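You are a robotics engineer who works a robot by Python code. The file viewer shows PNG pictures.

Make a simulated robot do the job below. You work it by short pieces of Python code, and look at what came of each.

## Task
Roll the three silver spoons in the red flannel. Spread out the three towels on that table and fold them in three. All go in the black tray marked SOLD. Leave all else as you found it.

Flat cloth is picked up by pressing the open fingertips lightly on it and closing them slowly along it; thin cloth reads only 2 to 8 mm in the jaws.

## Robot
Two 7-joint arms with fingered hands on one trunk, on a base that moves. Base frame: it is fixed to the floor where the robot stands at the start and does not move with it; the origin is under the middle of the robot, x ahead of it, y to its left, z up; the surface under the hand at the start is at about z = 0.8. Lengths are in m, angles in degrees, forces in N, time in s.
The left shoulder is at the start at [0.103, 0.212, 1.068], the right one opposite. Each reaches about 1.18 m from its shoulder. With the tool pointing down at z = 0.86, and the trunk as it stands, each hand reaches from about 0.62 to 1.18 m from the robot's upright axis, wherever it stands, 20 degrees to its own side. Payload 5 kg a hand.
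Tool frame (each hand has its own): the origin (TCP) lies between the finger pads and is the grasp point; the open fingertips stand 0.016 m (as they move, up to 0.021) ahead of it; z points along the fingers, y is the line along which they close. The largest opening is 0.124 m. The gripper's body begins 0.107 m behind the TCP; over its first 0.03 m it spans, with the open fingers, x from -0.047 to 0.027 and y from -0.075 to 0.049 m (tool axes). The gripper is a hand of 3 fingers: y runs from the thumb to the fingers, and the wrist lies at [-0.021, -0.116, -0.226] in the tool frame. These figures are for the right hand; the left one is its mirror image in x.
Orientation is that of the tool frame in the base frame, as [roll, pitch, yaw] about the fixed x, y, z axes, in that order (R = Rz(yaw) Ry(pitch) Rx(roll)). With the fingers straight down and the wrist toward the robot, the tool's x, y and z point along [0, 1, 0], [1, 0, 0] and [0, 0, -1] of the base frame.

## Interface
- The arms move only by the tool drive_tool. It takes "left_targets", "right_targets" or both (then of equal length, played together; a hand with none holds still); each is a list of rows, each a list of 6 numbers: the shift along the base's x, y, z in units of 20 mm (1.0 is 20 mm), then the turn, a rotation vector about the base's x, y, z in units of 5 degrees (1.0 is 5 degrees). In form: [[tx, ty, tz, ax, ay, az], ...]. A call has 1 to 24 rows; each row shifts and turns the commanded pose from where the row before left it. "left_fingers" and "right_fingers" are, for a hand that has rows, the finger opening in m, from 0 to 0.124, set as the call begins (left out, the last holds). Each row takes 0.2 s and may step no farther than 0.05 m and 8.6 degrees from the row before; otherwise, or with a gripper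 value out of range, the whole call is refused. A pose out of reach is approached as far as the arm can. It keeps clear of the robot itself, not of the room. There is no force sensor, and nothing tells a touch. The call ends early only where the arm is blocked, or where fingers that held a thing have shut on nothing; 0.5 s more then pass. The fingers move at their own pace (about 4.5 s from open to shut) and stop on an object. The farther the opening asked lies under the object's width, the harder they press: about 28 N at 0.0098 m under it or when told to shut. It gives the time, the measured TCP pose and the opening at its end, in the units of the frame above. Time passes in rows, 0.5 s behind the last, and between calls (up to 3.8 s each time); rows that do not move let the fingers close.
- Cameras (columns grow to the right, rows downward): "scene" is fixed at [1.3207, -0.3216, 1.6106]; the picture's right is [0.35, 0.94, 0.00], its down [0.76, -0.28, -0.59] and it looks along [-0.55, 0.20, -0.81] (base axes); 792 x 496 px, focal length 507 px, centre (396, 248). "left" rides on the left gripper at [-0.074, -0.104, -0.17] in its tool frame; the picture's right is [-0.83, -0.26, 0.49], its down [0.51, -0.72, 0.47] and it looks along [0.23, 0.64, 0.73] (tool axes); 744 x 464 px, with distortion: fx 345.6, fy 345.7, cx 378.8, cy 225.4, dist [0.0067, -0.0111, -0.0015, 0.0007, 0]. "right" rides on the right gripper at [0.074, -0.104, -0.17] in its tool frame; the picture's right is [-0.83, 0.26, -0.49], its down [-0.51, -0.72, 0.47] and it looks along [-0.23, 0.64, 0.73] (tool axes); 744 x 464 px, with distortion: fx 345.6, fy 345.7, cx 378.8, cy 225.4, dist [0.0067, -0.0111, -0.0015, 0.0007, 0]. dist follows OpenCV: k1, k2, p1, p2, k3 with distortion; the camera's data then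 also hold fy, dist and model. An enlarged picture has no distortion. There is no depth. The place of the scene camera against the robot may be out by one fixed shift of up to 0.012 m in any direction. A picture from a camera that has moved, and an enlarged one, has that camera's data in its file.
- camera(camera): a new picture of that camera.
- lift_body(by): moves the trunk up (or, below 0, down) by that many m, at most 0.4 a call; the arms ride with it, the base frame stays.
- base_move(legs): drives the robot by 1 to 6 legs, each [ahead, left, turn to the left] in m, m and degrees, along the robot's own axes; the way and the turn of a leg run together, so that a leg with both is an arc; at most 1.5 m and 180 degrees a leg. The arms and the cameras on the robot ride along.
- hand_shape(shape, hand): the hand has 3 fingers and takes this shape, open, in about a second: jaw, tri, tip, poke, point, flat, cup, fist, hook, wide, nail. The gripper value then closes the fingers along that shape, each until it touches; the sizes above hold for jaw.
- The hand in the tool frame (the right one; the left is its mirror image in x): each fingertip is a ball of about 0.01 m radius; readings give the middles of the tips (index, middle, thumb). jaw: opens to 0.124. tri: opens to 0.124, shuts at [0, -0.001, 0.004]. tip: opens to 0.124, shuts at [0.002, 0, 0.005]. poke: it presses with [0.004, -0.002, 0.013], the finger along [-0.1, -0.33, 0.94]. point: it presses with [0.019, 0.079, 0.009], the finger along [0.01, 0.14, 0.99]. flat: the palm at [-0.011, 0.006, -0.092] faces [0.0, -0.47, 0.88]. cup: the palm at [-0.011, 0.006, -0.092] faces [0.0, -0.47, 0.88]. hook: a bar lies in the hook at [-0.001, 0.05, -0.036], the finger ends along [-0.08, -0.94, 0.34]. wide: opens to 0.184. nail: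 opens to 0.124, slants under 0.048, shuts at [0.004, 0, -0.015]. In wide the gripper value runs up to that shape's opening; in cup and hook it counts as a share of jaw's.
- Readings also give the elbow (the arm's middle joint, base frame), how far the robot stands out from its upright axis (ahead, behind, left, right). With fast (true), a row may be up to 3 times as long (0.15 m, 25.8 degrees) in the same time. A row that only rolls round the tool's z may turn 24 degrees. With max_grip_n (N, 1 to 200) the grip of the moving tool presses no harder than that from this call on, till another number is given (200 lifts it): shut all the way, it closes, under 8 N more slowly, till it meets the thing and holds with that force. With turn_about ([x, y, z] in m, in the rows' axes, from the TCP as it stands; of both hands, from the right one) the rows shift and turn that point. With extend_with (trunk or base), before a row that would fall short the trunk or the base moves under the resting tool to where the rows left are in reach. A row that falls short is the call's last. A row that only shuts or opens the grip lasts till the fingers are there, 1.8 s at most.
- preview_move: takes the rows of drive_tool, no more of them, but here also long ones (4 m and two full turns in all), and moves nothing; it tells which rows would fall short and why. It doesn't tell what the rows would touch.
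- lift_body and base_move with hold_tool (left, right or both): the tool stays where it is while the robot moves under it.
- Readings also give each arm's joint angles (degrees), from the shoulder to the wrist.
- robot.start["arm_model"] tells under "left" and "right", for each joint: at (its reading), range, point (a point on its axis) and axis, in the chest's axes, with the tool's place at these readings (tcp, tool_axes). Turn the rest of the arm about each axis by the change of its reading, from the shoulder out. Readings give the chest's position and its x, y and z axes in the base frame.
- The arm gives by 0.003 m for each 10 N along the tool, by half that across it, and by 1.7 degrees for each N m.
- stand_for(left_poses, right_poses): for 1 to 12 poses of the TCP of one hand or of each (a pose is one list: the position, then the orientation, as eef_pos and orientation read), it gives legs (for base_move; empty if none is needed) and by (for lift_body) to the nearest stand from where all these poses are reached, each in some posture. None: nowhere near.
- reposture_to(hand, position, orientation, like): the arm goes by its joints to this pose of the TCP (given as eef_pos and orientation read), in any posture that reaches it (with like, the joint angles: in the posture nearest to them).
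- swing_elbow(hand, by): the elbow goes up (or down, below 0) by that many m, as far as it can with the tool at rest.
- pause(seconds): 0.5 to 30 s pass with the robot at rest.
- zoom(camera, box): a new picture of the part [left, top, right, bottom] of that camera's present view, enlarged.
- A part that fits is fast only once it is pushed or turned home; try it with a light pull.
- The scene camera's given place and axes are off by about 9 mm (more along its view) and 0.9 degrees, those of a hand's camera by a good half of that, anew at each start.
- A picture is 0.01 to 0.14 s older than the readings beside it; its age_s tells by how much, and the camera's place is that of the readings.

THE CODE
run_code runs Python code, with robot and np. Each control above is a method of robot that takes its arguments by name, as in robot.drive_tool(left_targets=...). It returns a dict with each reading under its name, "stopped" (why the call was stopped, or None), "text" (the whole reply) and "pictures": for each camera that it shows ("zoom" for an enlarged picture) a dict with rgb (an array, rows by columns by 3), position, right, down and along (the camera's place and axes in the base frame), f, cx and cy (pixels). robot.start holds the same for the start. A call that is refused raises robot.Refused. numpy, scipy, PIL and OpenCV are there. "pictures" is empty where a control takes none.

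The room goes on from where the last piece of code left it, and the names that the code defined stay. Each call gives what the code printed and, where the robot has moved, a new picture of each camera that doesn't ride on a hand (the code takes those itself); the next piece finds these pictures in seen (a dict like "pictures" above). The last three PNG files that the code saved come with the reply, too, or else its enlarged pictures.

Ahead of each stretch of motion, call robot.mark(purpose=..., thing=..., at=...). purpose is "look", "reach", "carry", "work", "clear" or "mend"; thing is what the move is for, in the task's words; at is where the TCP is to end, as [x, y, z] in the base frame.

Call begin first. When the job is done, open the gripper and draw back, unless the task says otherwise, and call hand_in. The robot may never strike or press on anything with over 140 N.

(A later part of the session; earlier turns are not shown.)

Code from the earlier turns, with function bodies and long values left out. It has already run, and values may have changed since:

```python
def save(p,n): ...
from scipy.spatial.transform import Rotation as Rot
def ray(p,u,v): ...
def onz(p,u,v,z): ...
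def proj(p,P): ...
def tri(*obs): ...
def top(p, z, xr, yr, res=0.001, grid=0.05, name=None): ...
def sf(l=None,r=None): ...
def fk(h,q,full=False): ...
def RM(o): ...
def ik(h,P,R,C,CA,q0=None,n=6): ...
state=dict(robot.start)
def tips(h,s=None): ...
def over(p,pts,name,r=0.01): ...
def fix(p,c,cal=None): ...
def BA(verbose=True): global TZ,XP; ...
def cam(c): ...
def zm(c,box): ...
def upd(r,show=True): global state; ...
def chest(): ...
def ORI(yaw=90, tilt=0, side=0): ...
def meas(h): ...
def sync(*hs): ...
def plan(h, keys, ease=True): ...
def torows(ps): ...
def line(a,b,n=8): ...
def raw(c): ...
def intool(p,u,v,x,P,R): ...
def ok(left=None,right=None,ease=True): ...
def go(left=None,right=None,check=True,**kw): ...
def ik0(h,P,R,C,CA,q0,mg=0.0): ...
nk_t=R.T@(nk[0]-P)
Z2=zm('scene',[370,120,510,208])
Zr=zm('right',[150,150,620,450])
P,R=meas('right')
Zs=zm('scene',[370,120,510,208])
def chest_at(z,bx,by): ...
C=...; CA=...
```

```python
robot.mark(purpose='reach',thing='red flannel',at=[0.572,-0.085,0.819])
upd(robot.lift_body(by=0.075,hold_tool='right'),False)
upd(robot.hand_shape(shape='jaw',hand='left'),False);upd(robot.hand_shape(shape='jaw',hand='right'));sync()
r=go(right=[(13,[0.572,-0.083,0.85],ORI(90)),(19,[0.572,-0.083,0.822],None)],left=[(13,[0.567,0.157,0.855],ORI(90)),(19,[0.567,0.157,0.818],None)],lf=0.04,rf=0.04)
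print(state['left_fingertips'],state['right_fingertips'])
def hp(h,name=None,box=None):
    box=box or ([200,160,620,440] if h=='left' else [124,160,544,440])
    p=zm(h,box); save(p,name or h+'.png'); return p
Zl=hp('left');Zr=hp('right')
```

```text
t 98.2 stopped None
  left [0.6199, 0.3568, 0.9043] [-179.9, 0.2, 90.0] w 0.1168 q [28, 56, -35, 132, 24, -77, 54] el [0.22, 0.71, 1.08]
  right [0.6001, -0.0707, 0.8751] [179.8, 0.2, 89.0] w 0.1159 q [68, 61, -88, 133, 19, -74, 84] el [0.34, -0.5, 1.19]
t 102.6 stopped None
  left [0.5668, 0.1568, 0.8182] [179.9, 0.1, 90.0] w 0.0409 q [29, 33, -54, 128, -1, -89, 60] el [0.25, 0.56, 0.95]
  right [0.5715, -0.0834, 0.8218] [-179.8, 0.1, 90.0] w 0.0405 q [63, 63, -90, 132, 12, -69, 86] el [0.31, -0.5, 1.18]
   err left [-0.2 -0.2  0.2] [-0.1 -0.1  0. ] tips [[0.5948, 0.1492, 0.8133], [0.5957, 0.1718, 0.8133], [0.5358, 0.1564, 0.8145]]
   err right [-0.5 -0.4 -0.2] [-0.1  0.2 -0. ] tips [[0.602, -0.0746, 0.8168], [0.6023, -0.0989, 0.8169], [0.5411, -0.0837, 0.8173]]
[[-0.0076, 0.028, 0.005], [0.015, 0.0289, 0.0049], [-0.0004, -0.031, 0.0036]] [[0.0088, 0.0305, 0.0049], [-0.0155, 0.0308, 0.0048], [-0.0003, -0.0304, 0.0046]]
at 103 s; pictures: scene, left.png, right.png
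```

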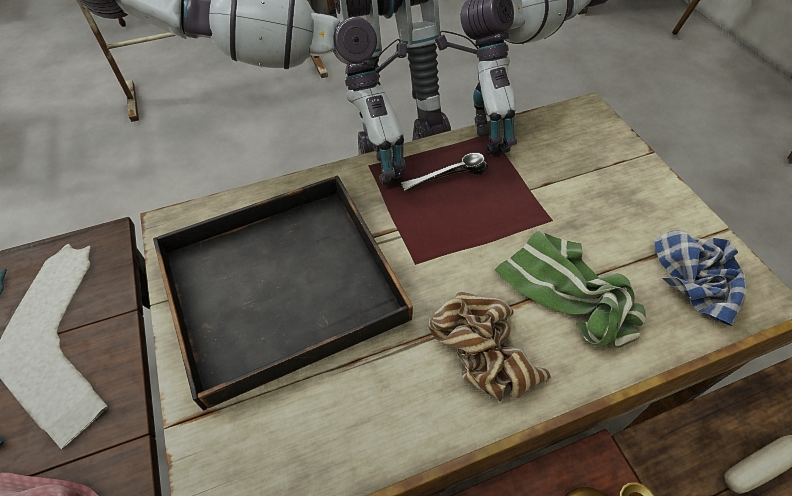

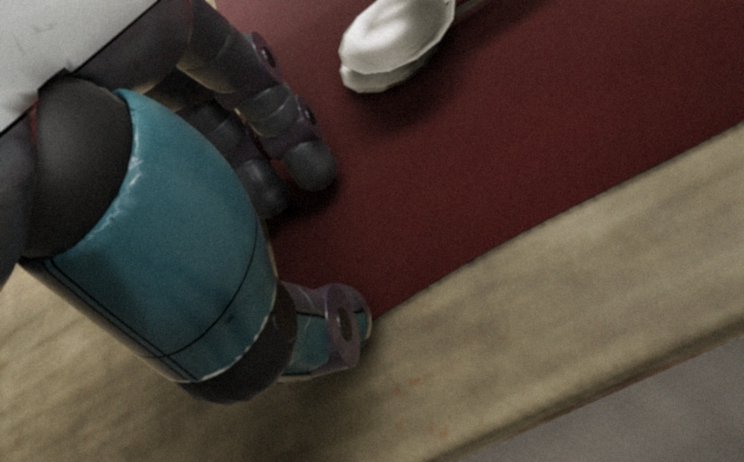

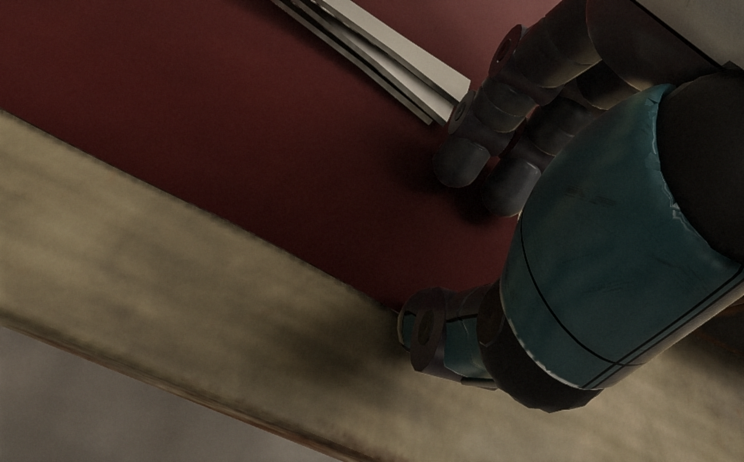

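```python
print('left edge',[onz(Zl,u,v,0.801).round(4).tolist() for u,v in ((380,314),(560,213),(740,122))])
print('right edge',[onz(Zr,u,v,0.805).round(4).tolist() for u,v in ((390,308),(200,208),(10,112))])
r=go(right=[(3,[0.5735,-0.083,0.8165],None)],left=[(3,[0.569,0.157,0.8125],None)])
print(state['left_fingertips'],state['right_fingertips'])
```

```text
left edge [[0.5377, 0.1475, 0.801], [0.5412, 0.0784, 0.801], [0.5416, 0.0204, 0.801]]
right edge [[0.5417, -0.0732, 0.805], [0.5428, -0.0024, 0.805], [0.5427, 0.0568, 0.805]]
t 103.7 stopped None
  left [0.5686, 0.1566, 0.8168] [-179.9, 0.2, 90.0] w 0.0398 q [30, 33, -54, 128, 0, -89, 60] el [0.25, 0.56, 0.95]
  right [0.5729, -0.0833, 0.8193] [180.0, 0.1, 90.0] w 0.0403 q [62, 62, -90, 131, 12, -69, 86] el [0.31, -0.5, 1.17]
   err left [-0.4 -0.4  4.3] [-0.2  0.1 -0. ] tips [[0.5966, 0.149, 0.8118], [0.5975, 0.1716, 0.8118], [0.5383, 0.1564, 0.8126]]
   err right [-0.6 -0.3  2.8] [-0.1  0.   0. ] tips [[0.6018, -0.0742, 0.8143], [0.6006, -0.0981, 0.8142], [0.5425, -0.0836, 0.8147]]
[[-0.0076, 0.028, 0.005], [0.015, 0.0289, 0.0049], [-0.0002, -0.0303, 0.0043]] [[0.0091, 0.0289, 0.005], [-0.0148, 0.0277, 0.0051], [-0.0003, -0.0304, 0.0046]]
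at 104 s; pictures: scene
```

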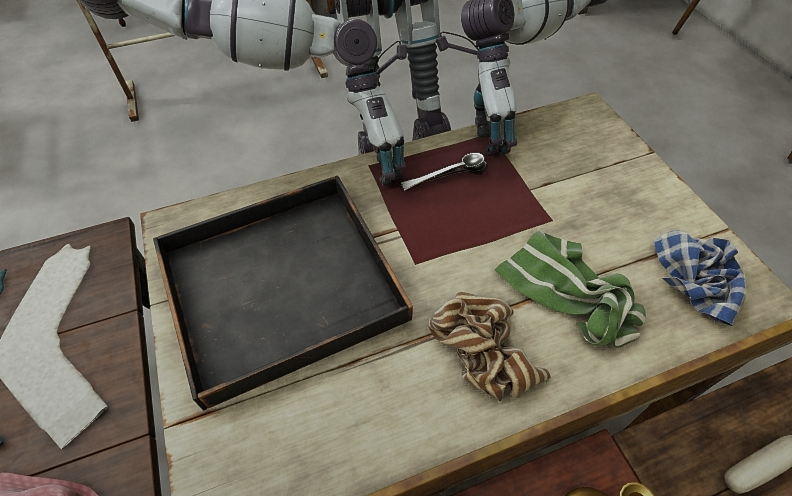

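```python
r=go(right=[(1,[0.5745,-0.083,0.8175],None),(8,[0.586,-0.083,0.8175],None),(11,None,None)],left=[(1,[0.570,0.157,0.815],None),(8,[0.582,0.157,0.815],None),(11,None,None)],lf=0.0,rf=0.0,max_grip_n=12,ease=False)
print(state['left_fingertips'],state['right_fingertips'])
Zl=hp('left');Zr=hp('right');save(zm('scene',[350,100,560,232]),'z1.png')
```

```text
t 106.4 stopped None
  left [0.5818, 0.1572, 0.8174] [179.9, 0.2, 90.0] w 0.0 q [30, 32, -53, 126, 0, -88, 60] el [0.26, 0.56, 0.95]
  right [0.5866, -0.0833, 0.82] [-179.8, 0.0, 90.0] w 0.0 q [64, 62, -90, 130, 13, -68, 85] el [0.32, -0.5, 1.18]
   err left [-0.2  0.2  2.4] [-0.2 -0.1  0. ] tips [[0.5868, 0.1497, 0.8118], [0.5836, 0.172, 0.8129], [0.5711, 0.1571, 0.814]]
   err right [ 0.6 -0.3  2.5] [0.  0.2 0. ] tips [[0.5917, -0.0754, 0.8154], [0.5887, -0.0989, 0.8152], [0.5736, -0.0835, 0.8157]]
[[-0.0075, 0.005, 0.0056], [0.0148, 0.0018, 0.0045], [-0.0001, -0.0107, 0.0034]] [[0.0079, 0.0051, 0.0046], [-0.0156, 0.0021, 0.0048], [-0.0002, -0.013, 0.0043]]
at 107 s; pictures: scene, left.png, right.png, z1.png
```

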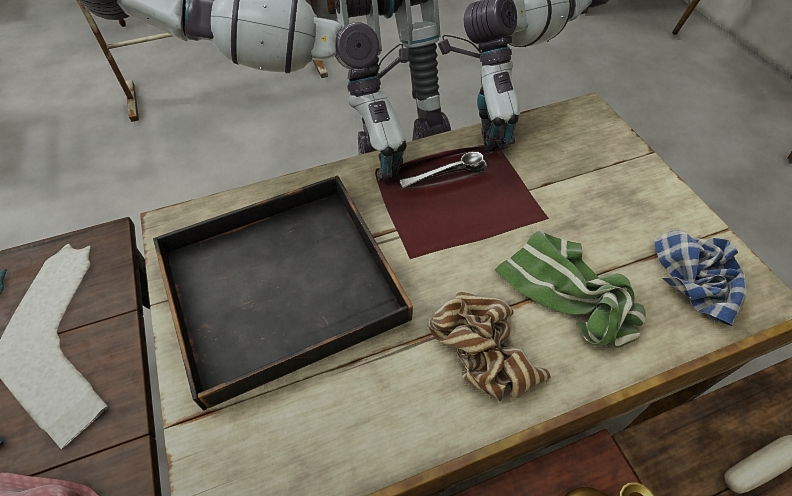

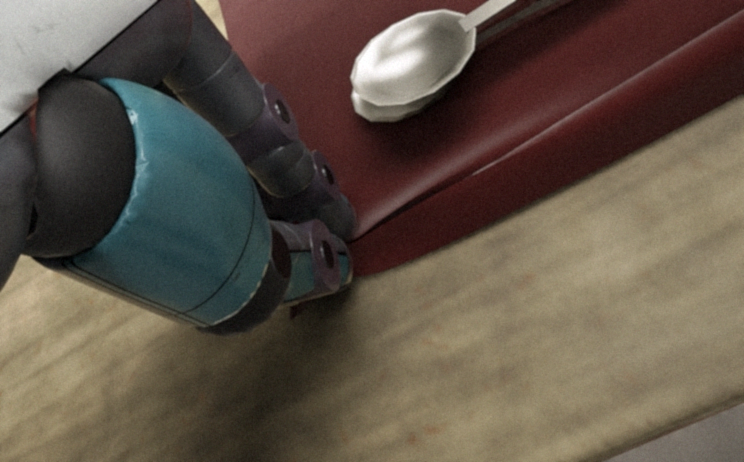

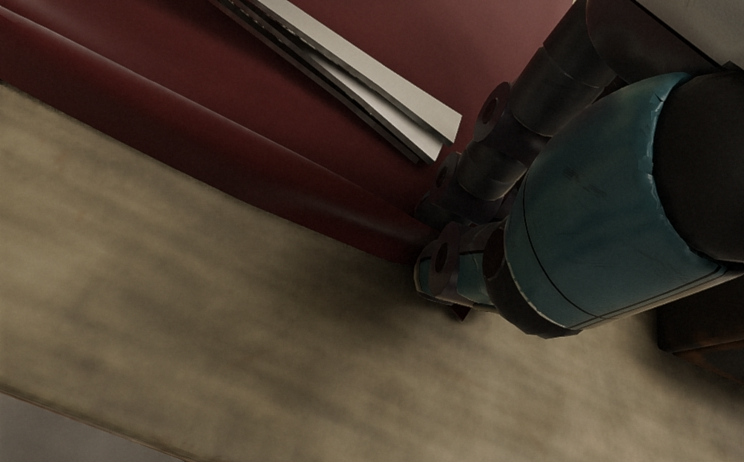

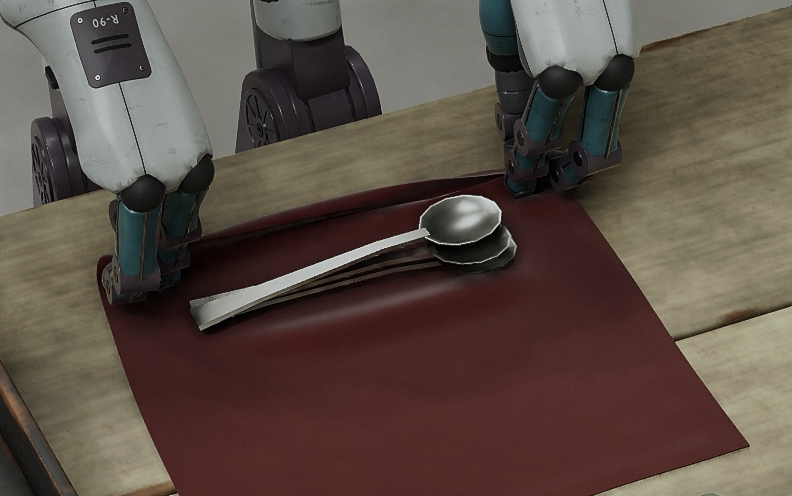

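```python
robot.mark(purpose='work',thing='red flannel',at=[0.66,-0.083,0.835])
r=go(right=[(3,[0.59,-0.083,0.838],ORI(90,6)),(7,[0.607,-0.083,0.856],ORI(90,22))],left=[(3,[0.586,0.157,0.836],ORI(90,6)),(7,[0.603,0.157,0.854],ORI(90,22))])
print(state['left_fingertips'],state['right_fingertips'])
Zl=hp('left');Zr=hp('right');save(zm('scene',[350,100,560,232]),'z1.png')
```

```text
t 108.9 stopped None
  left [0.6032, 0.157, 0.8544] [-158.1, 0.1, 89.9] w 0.0 q [40, 26, -45, 118, 26, -104, 53] el [0.33, 0.52, 0.96]
  right [0.6067, -0.0828, 0.856] [-157.8, -0.1, 90.0] w 0.0 q [75, 58, -87, 121, 51, -73, 68] el [0.37, -0.48, 1.21]
   err left [0.2 0.  0.4] [-0.1 -0.1 -0.1] tips [[0.6037, 0.1484, 0.8493], [0.6032, 0.1718, 0.8495], [0.5932, 0.1573, 0.8545]]
   err right [-0.3  0.2  0. ] [0.1 0.2 0. ] tips [[0.6092, -0.073, 0.8483], [0.6059, -0.0989, 0.8517], [0.5943, -0.0835, 0.856]]
[[-0.0086, 0.0024, 0.0046], [0.0148, 0.0018, 0.0045], [0.0003, -0.0093, 0.0036]] [[0.0098, 0.0052, 0.0062], [-0.0161, 0.0009, 0.0042], [-0.0007, -0.0115, 0.0047]]
at 109 s; pictures: scene, left.png, right.png, z1.png
```

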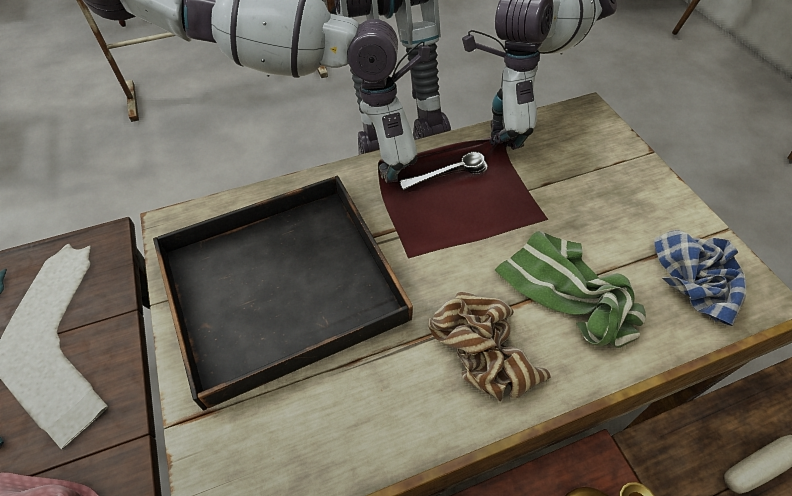

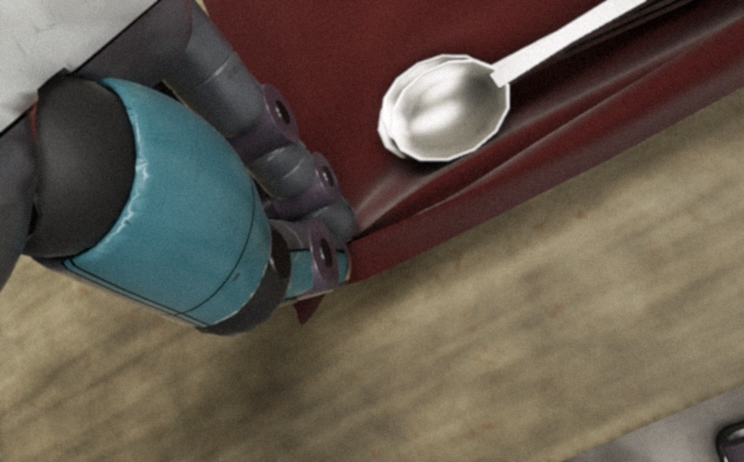

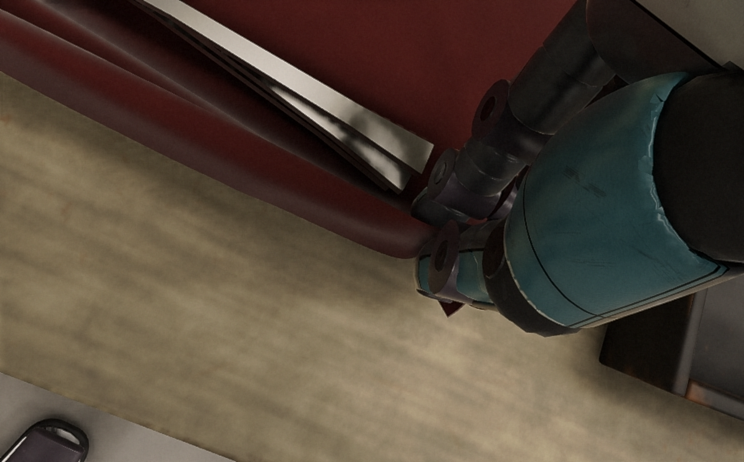

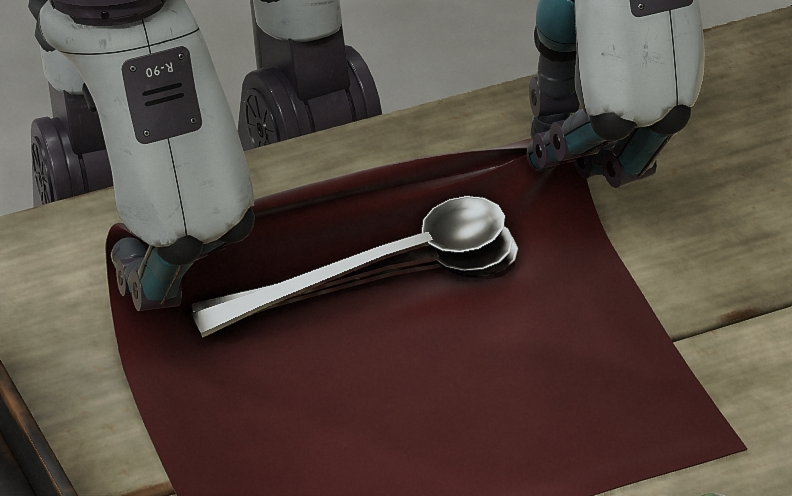

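```python
r=go(right=[(4,[0.627,-0.084,0.862],ORI(90,36)),(9,[0.655,-0.084,0.852],ORI(90,50))],left=[(4,[0.623,0.158,0.862],ORI(90,36)),(9,[0.651,0.158,0.853],ORI(90,50))])
print(state['left_fingertips'],state['right_fingertips'])
Zl=hp('left');Zr=hp('right');save(zm('scene',[350,100,560,232]),'z1.png')
```

```text
t 111.4 stopped None
  left [0.6505, 0.1579, 0.8536] [-129.9, 0.1, 89.9] w 0.0 q [57, 24, -53, 92, 58, -109, 52] el [0.44, 0.5, 1.03]
  right [0.6552, -0.0842, 0.8526] [-129.9, -0.3, 89.8] w 0.0 q [79, 46, -86, 94, 81, -86, 49] el [0.45, -0.41, 1.19]
   err left [-0.5 -0.1  0.6] [-0.1  0.1 -0.1] tips [[0.6485, 0.1493, 0.8488], [0.6482, 0.1727, 0.8493], [0.6418, 0.1582, 0.8584]]
   err right [ 0.2 -0.2  0.6] [ 0.3  0.1 -0.2] tips [[0.6538, -0.0744, 0.8447], [0.6521, -0.1005, 0.8485], [0.6438, -0.0829, 0.8578]]
[[-0.0086, 0.0024, 0.0046], [0.0148, 0.0018, 0.0045], [0.0003, -0.0093, 0.0036]] [[0.0098, 0.0052, 0.0062], [-0.0163, 0.0011, 0.0049], [0.0013, -0.0113, 0.0054]]
at 111 s; pictures: scene, left.png, right.png, z1.png
```

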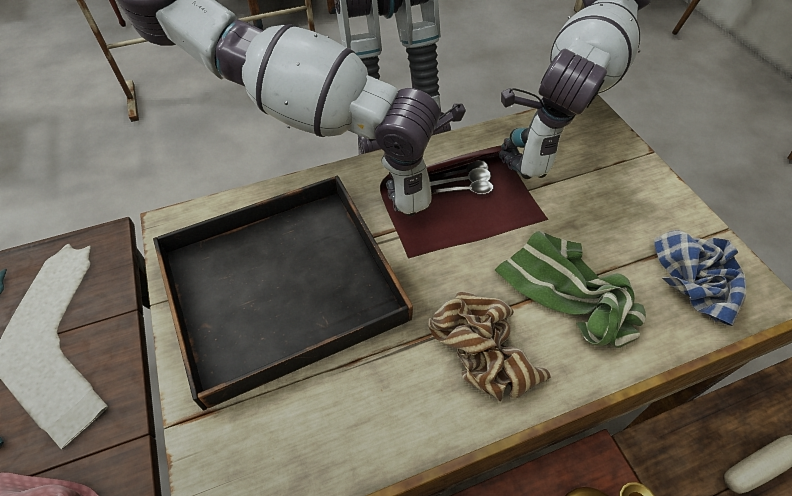

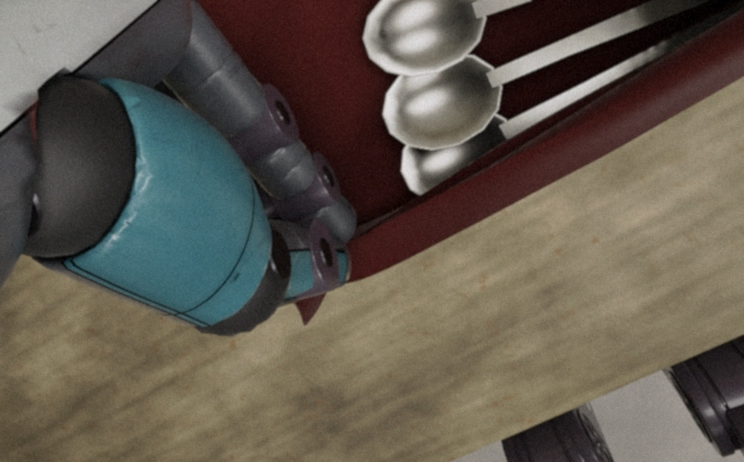

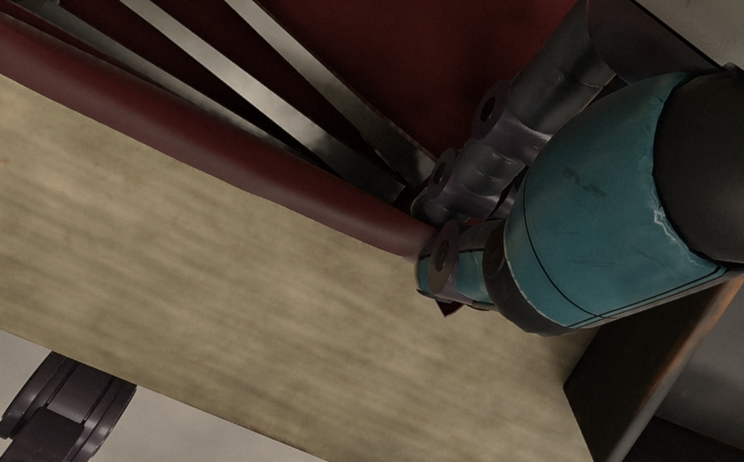

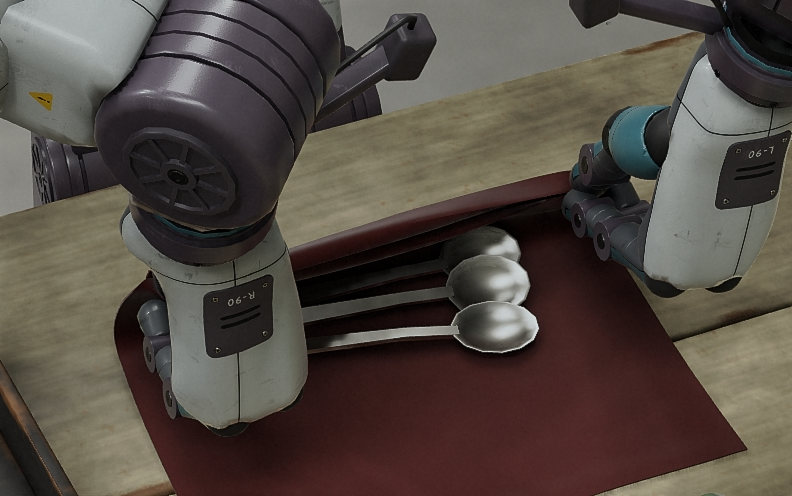

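```python
Z=zm('scene',[350,100,560,232]);top(Z,0.814,(0.52,0.86),(-0.17,0.24),res=0.0005,grid=0.02,name='top.png');
save(cam('left'),'left.png');save(cam('right'),'right.png')
```

```text
at 111 s; pictures: top.png, left.png, right.png
```

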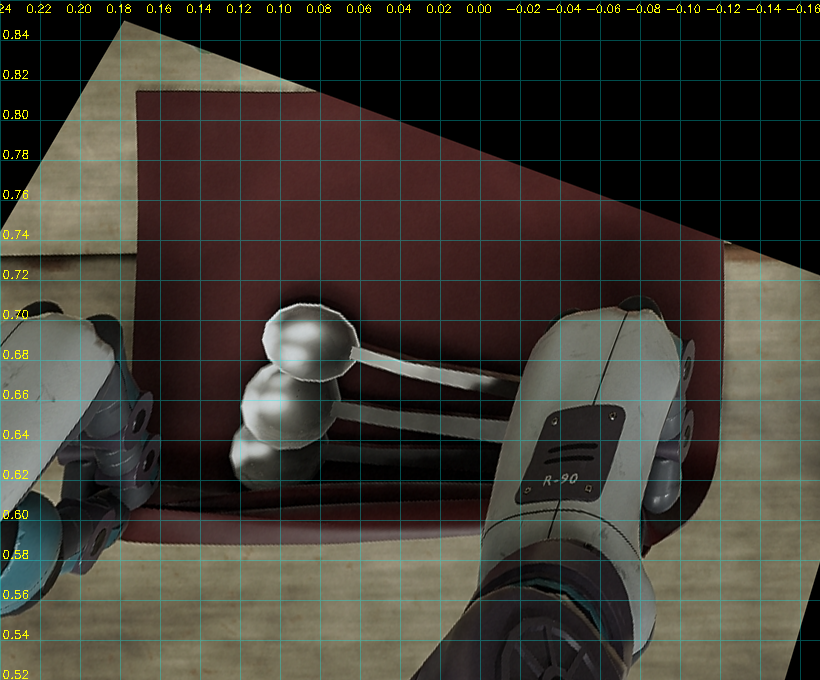

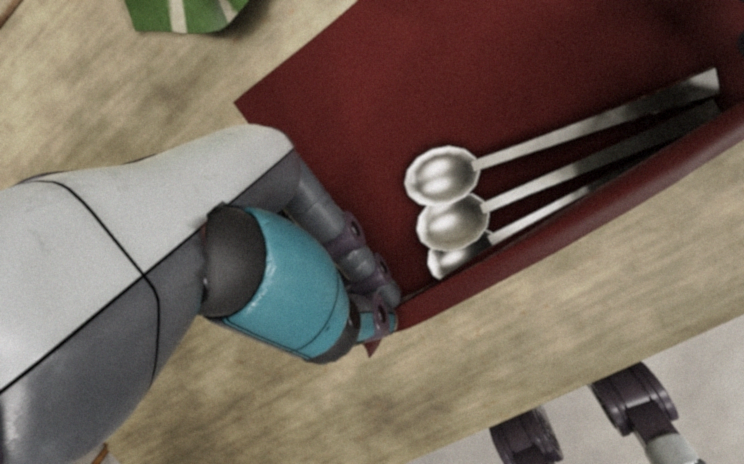

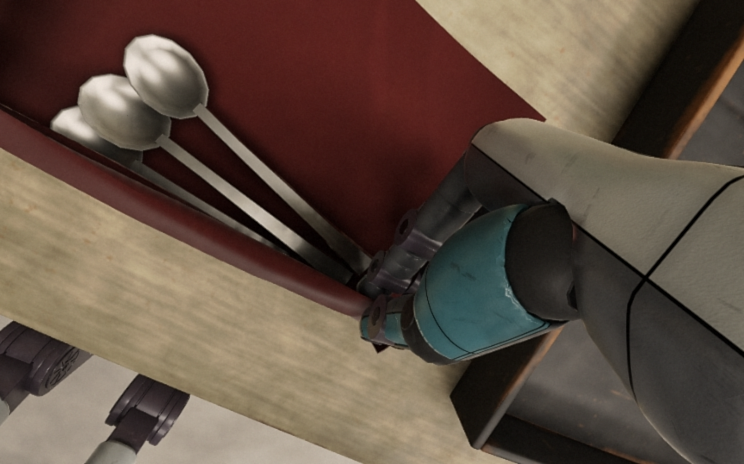

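```python
r=go(right=[(5,[0.682,-0.086,0.843],ORI(90,50))],show=False)
robot.mark(purpose='mend',thing='silver spoons',at=[0.645,0.035,0.822])
r=go(right=[(4,None,None),(9,[0.71,-0.088,0.872],ORI(90,35)),(16,[0.66,-0.03,0.895],ORI(90,4))],rf=0.095)
Zl=cam('left');save(Zl,'left.png');Zr=cam('right');save(Zr,'right.png');save(zm('scene',[350,100,560,232]),'z1.png')
```

```text
t 118.1 stopped None
  left [0.6513, 0.1581, 0.854] [-130.1, 0.1, 89.9] w 0.0 q [57, 24, -53, 92, 57, -109, 52] el [0.44, 0.5, 1.03]
  right [0.6596, -0.0304, 0.8951] [-176.0, -0.1, 89.9] w 0.0953 q [76, 54, -87, 125, 32, -75, 79] el [0.4, -0.46, 1.2]
   err right [-0.4 -0.4  0.1] [ 0.1 -0.  -0.1] tips [[0.7162, -0.0221, 0.8868], [0.7163, -0.0468, 0.8861], [0.6008, -0.0304, 0.8952]]
at 118 s; pictures: scene, left.png, right.png, z1.png
```

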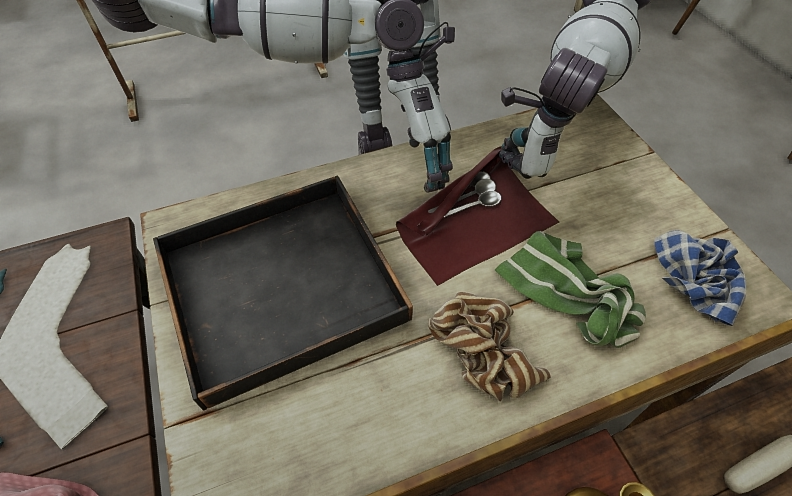

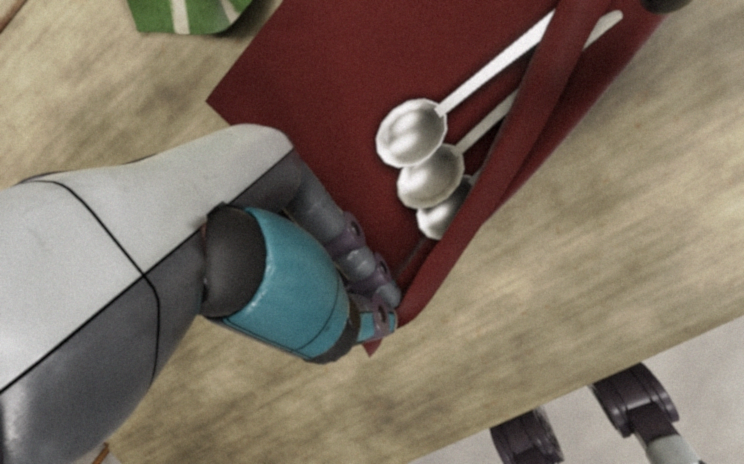

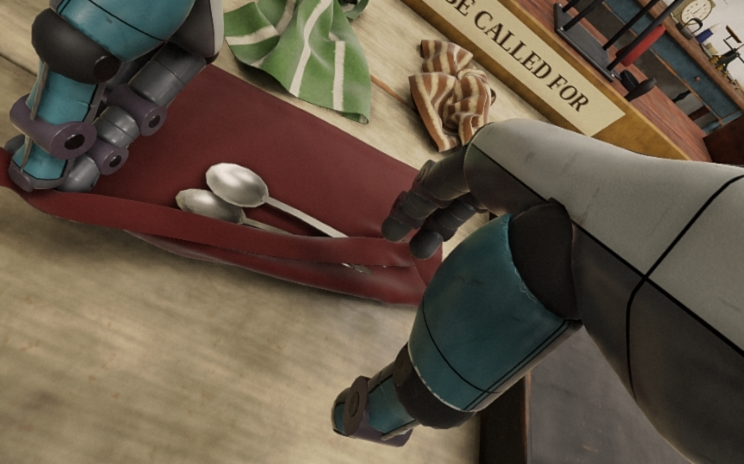

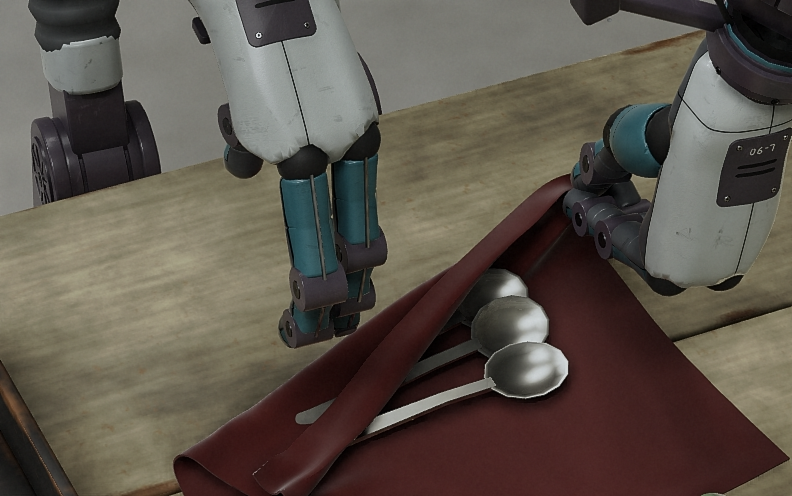

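```python
Z=zm('scene',[380,140,580,300]);top(Z,0.81,(0.56,0.92),(-0.15,0.26),res=0.0005,grid=0.02,name='top.png');
save(zm('scene',[385,170,517,253]),'z1.png')
save(zm('right',[150,150,470,340]),'right.png')
```

```text
at 118 s; pictures: top.png, z1.png, right.png
```

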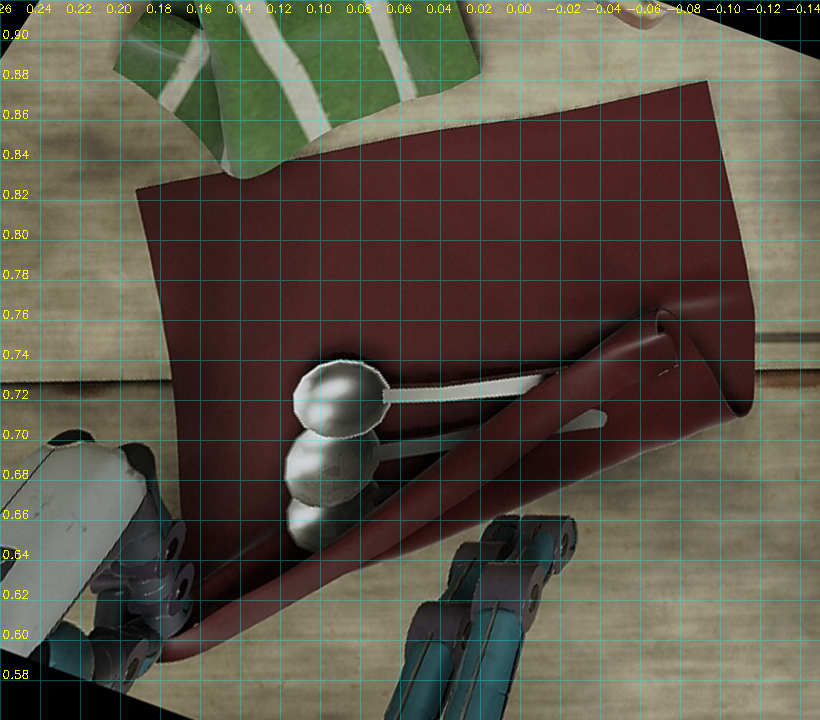

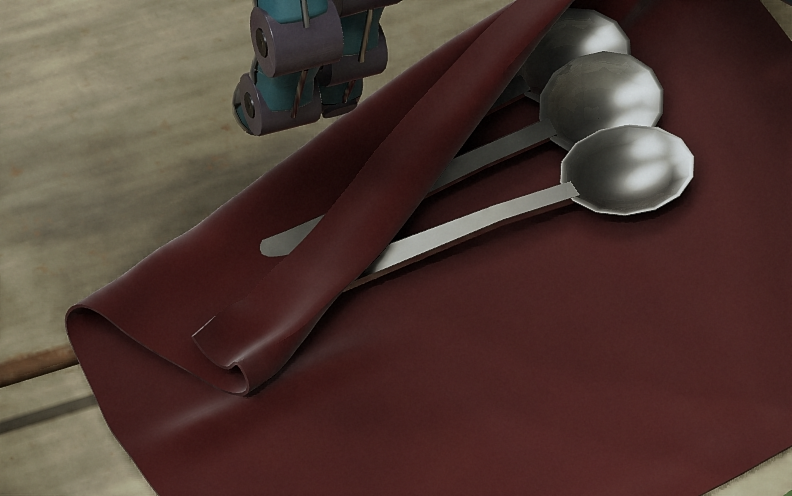

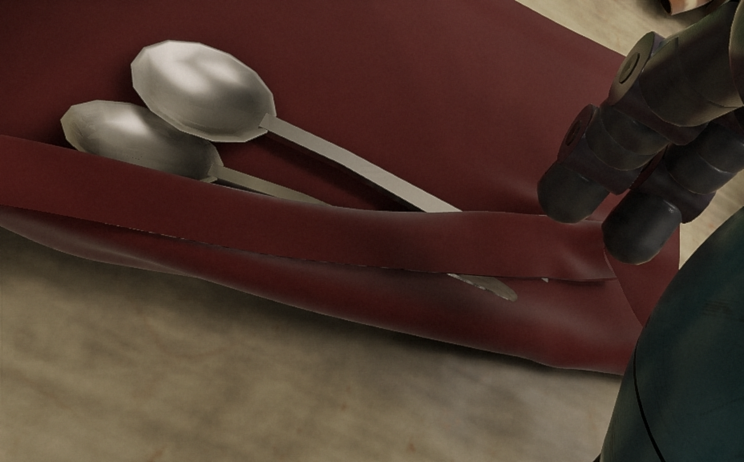

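```python
r=go(right=[(5,[0.692,0.015,0.865],ORI(98)),(10,[0.69,0.034,0.8225],ORI(98))])
save(cam('left'),'left0.png')
r=go(right=[(16,None,None)],rf=0.03,max_grip_n=8)
print(state['right_fingertips'])
save(cam('left'),'left.png');save(cam('right'),'right.png');save(zm('scene',[380,130,580,255]),'z1.png')
```

```text
t 120.6 stopped None
  left [0.6514, 0.1582, 0.8535] [-130.1, 0.1, 89.9] w 0.0 q [57, 24, -53, 92, 57, -109, 52] el [0.44, 0.5, 1.03]
  right [0.6903, 0.0335, 0.8233] [-179.9, 0.1, 98.0] w 0.0953 q [72, 45, -91, 116, 22, -67, 77] el [0.43, -0.41, 1.15]
   err right [ 0.3 -0.5  0.8] [-0.1  0.1 -0. ] tips [[0.7456, 0.0497, 0.8189], [0.7492, 0.0253, 0.8182], [0.6322, 0.0252, 0.8194]]
t 126.7 stopped None
  left [0.651, 0.1583, 0.8533] [-130.1, 0.1, 89.9] w 0.0 q [57, 24, -53, 92, 57, -109, 52] el [0.44, 0.5, 1.03]
  right [0.6897, 0.0334, 0.8226] [-179.9, 0.1, 98.0] w 0.0317 q [72, 45, -91, 116, 22, -67, 77] el [0.43, -0.41, 1.15]
   err right [-0.3 -0.6  0.1] [-0.1  0.1 -0. ] tips [[0.7116, 0.0448, 0.8195], [0.7164, 0.0212, 0.8174], [0.6653, 0.03, 0.8192]]
[[0.0082, 0.0233, 0.003], [-0.0158, 0.0247, 0.0052], [0.0, -0.0246, 0.0034]]
at 127 s; pictures: scene, left.png, right.png, z1.png
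```

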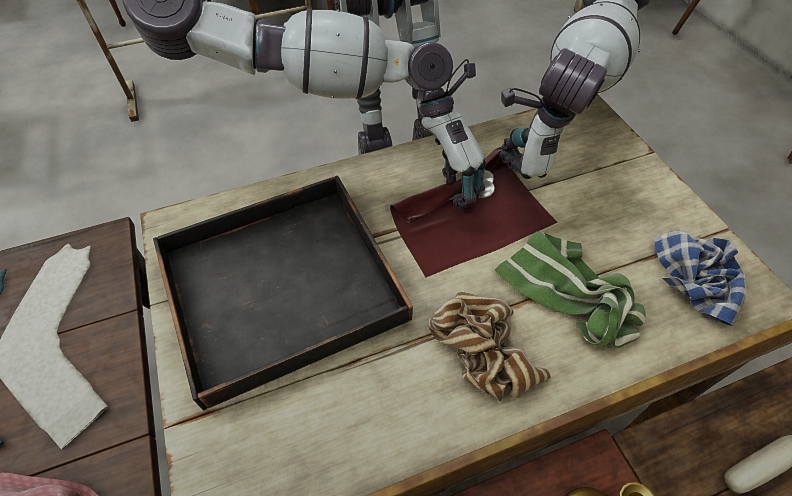

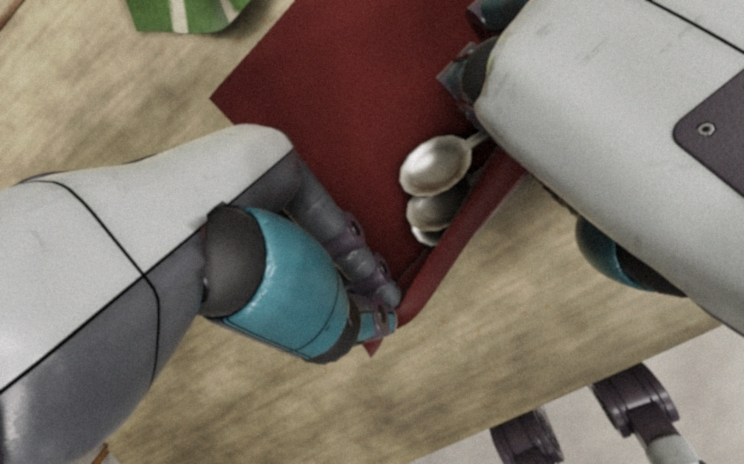

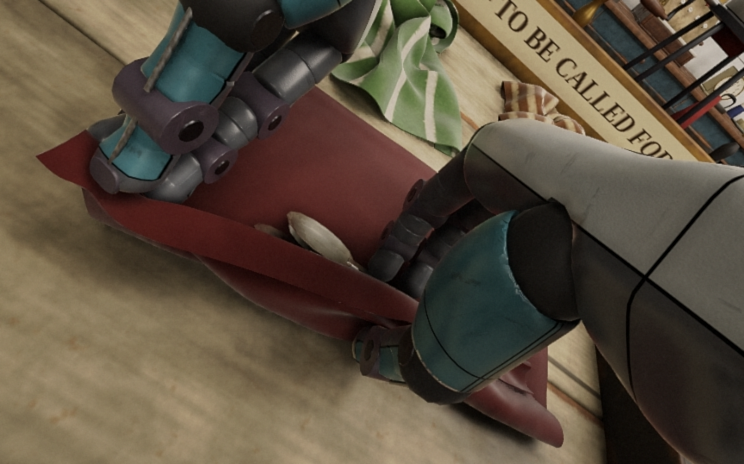

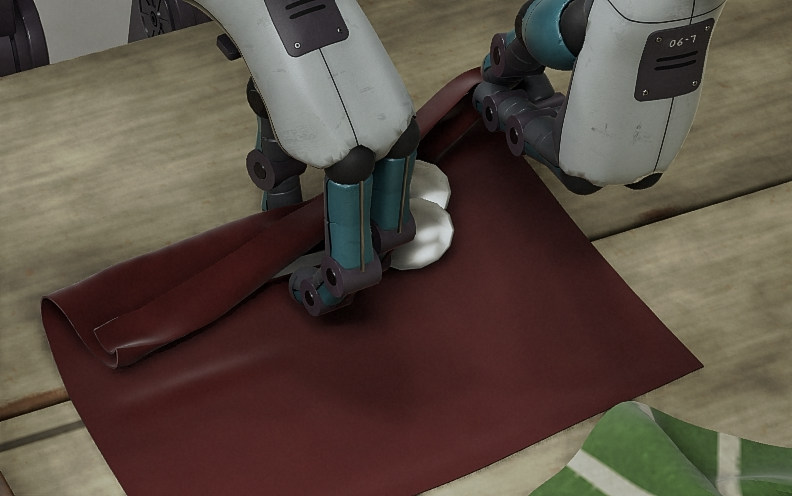

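```python
Zl=zm('left',[370,100,560,290]);save(Zl,'left.png');Zr=zm('right',[180,170,480,380]);save(Zr,'right.png');Zs=zm('scene',[430,145,562,228]);save(Zs,'z1.png')
```

```text
at 127 s; pictures: left.png, right.png, z1.png
```

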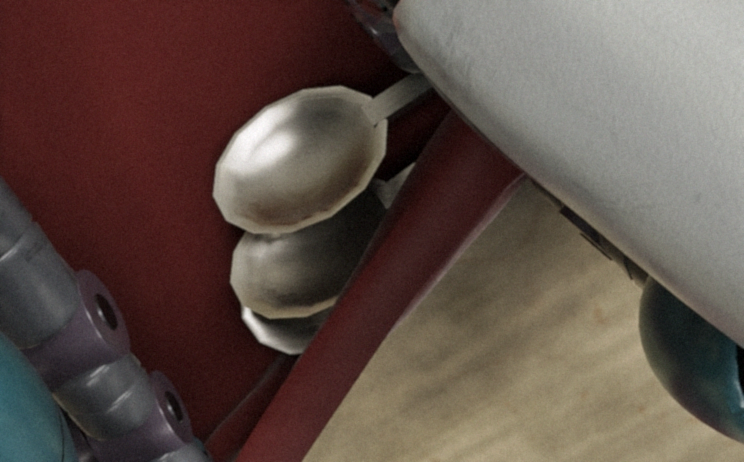

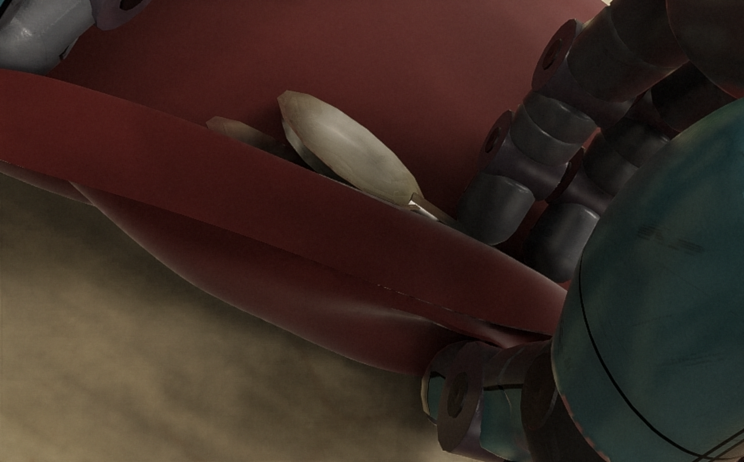

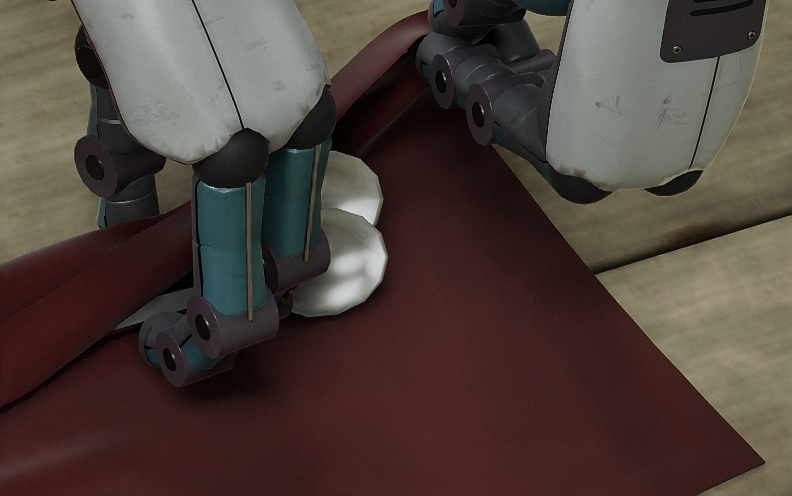

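```python
print('B tip',tri((Zl,216,196),(Zr,287,91),(Zs,386,245)))
print('C tip',tri((Zl,231,272),(Zr,215,118),(Zs,381,192)))
print('B neck',tri((Zl,374,112),(Zr,414,199)))
for n,uv,z in (('B far rim',(262,105),0.812),('B near rim',(340,210),0.825),('C near rim',(320,312),0.83),('C neck',(385,192),0.822),('A near rim',(295,354),0.815),('A tip',(242,312),0.812)): print(n,onz(Zl,*uv,z).round(4))
S=cam('scene')
for n,uv in (('far right',(425,276)),('far left',(557,222)),('fold right',(390,205))): print(n,onz(S,*uv,0.804).round(3))
```

```text
B tip (array([0.7016, 0.1092, 0.8197]), [0.0008, 0.001, 0.0011])
C tip (array([0.6814, 0.117 , 0.8223]), [0.0023, 0.0018, 0.0017])
B neck (array([0.6989, 0.0651, 0.8188]), [0.0005, 0.0005])
B far rim [0.7155 0.087  0.812 ]
B near rim [0.6831 0.0841 0.825 ]
C near rim [0.6642 0.1014 0.83  ]
C neck [0.6806 0.0724 0.822 ]
A near rim [0.6538 0.1146 0.815 ]
A tip [0.6709 0.1211 0.812 ]
far right [ 0.849 -0.105  0.804]
far left [0.82  0.191 0.804]
fold right [ 0.662 -0.108  0.804]
at 127 s; pictures: none, as the robot has not moved
```

```python
robot.mark(purpose='work',thing='red flannel',at=[0.70,0.16,0.85])
r=go(right=[(2,[0.688,0.034,0.8235],None),(9,None,None)],left=[(3,[0.655,0.158,0.856],None),(9,[0.685,0.16,0.856],ORI(95,52))],rf=0.017,max_grip_n=8)
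print(state['right_fingertips'])
save(zm('left',[330,80,620,340]),'left.png');save(zm('right',[60,100,480,400]),'right.png');save(zm('scene',[380,130,580,255]),'z1.png')
```

```text
t 128.9 stopped None
  left [0.6852, 0.1606, 0.856] [-128.0, 0.1, 95.0] w 0.0 q [65, 26, -62, 85, 67, -103, 56] el [0.48, 0.51, 1.08]
  right [0.6875, 0.0343, 0.8243] [-179.9, 0.1, 98.0] w 0.0178 q [72, 45, -91, 116, 22, -68, 77] el [0.43, -0.41, 1.15]
   err left [0.2 0.6 0. ] [-0.1 -0.   0. ] tips [[0.6844, 0.1512, 0.8499], [0.6822, 0.1762, 0.8515], [0.6769, 0.1607, 0.8606]]
   err right [-0.5  0.3  0.8] [-0.1  0.1 -0. ] tips [[0.7037, 0.0445, 0.8199], [0.7065, 0.0209, 0.8209], [0.6703, 0.0327, 0.8209]]
[[0.0079, 0.0175, 0.0044], [-0.0159, 0.017, 0.0034], [0.0008, -0.0173, 0.0034]]
at 129 s; pictures: scene, left.png, right.png, z1.png
```

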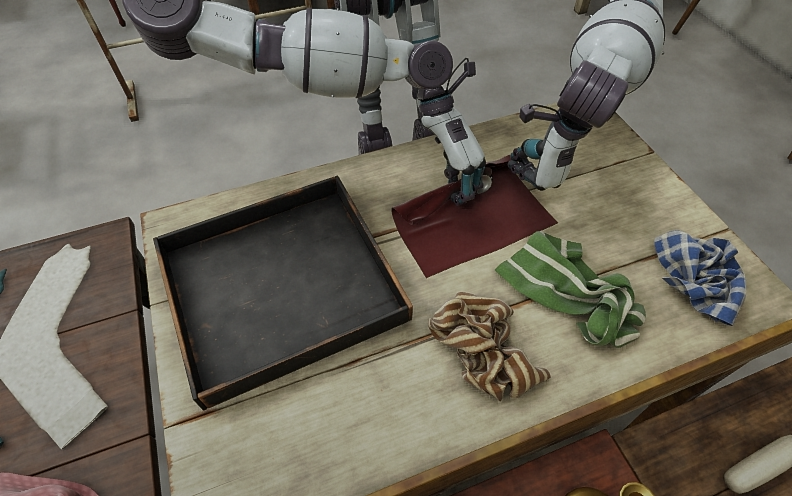

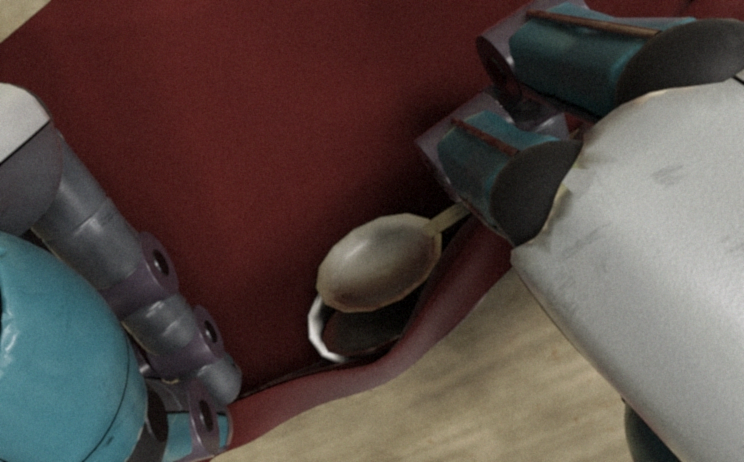

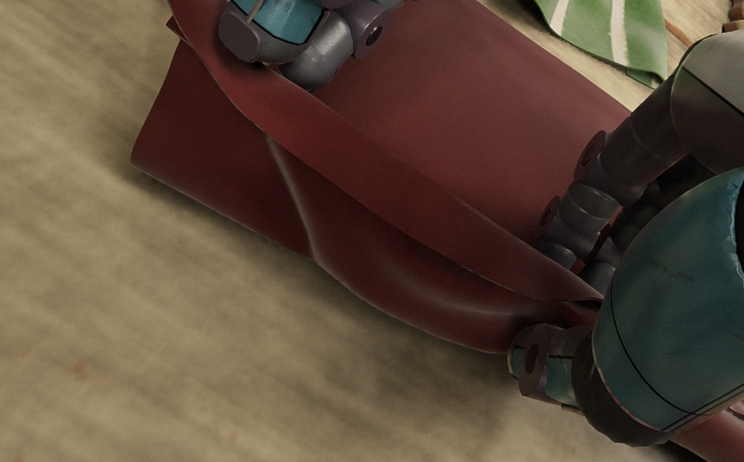

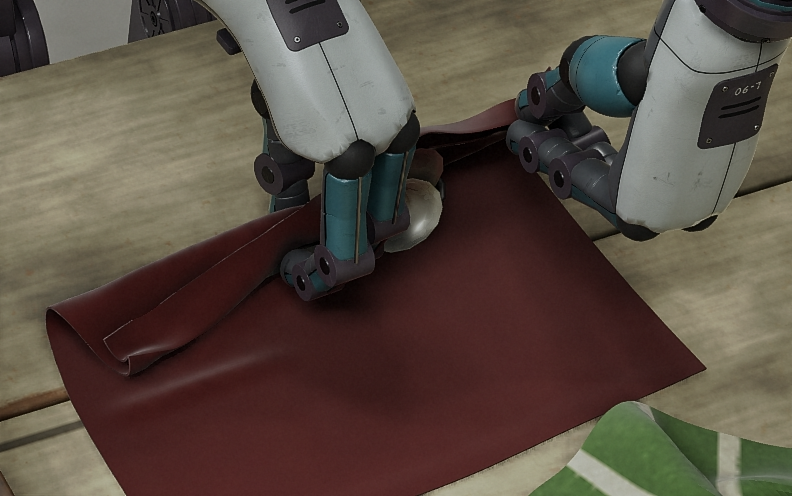

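```python
r=go(right=[(8,None,None)],left=[(4,[0.702,0.158,0.853],ORI(96,58)),(8,[0.716,0.157,0.842],ORI(97,62))],rf=0.011,max_grip_n=8)
print(state['right_fingertips'])
save(zm('left',[330,80,620,400]),'left.png');save(zm('right',[60,60,480,400]),'right.png');save(zm('scene',[380,130,580,255]),'z1.png')
```

```text
t 131.1 stopped None
  left [0.7156, 0.1571, 0.8427] [-118.1, 0.1, 96.8] w 0.0 q [70, 21, -65, 69, 75, -103, 50] el [0.51, 0.47, 1.09]
  right [0.6876, 0.0336, 0.825] [-179.9, 0.1, 98.0] w 0.0147 q [72, 45, -91, 116, 22, -68, 77] el [0.43, -0.41, 1.15]
   err left [-0.4  0.1  0.7] [-0.1 -0.1 -0.2] tips [[0.7141, 0.1475, 0.837], [0.7114, 0.1725, 0.8386], [0.7082, 0.157, 0.8486]]
   err right [-0.4 -0.4  1.5] [-0.1  0.1 -0. ] tips [[0.7032, 0.0439, 0.8207], [0.7046, 0.0193, 0.8209], [0.6703, 0.0311, 0.8214]]
[[0.008, 0.0169, 0.0043], [-0.0165, 0.0149, 0.0041], [-0.0001, -0.0175, 0.0036]]
at 131 s; pictures: scene, left.png, right.png, z1.png
```

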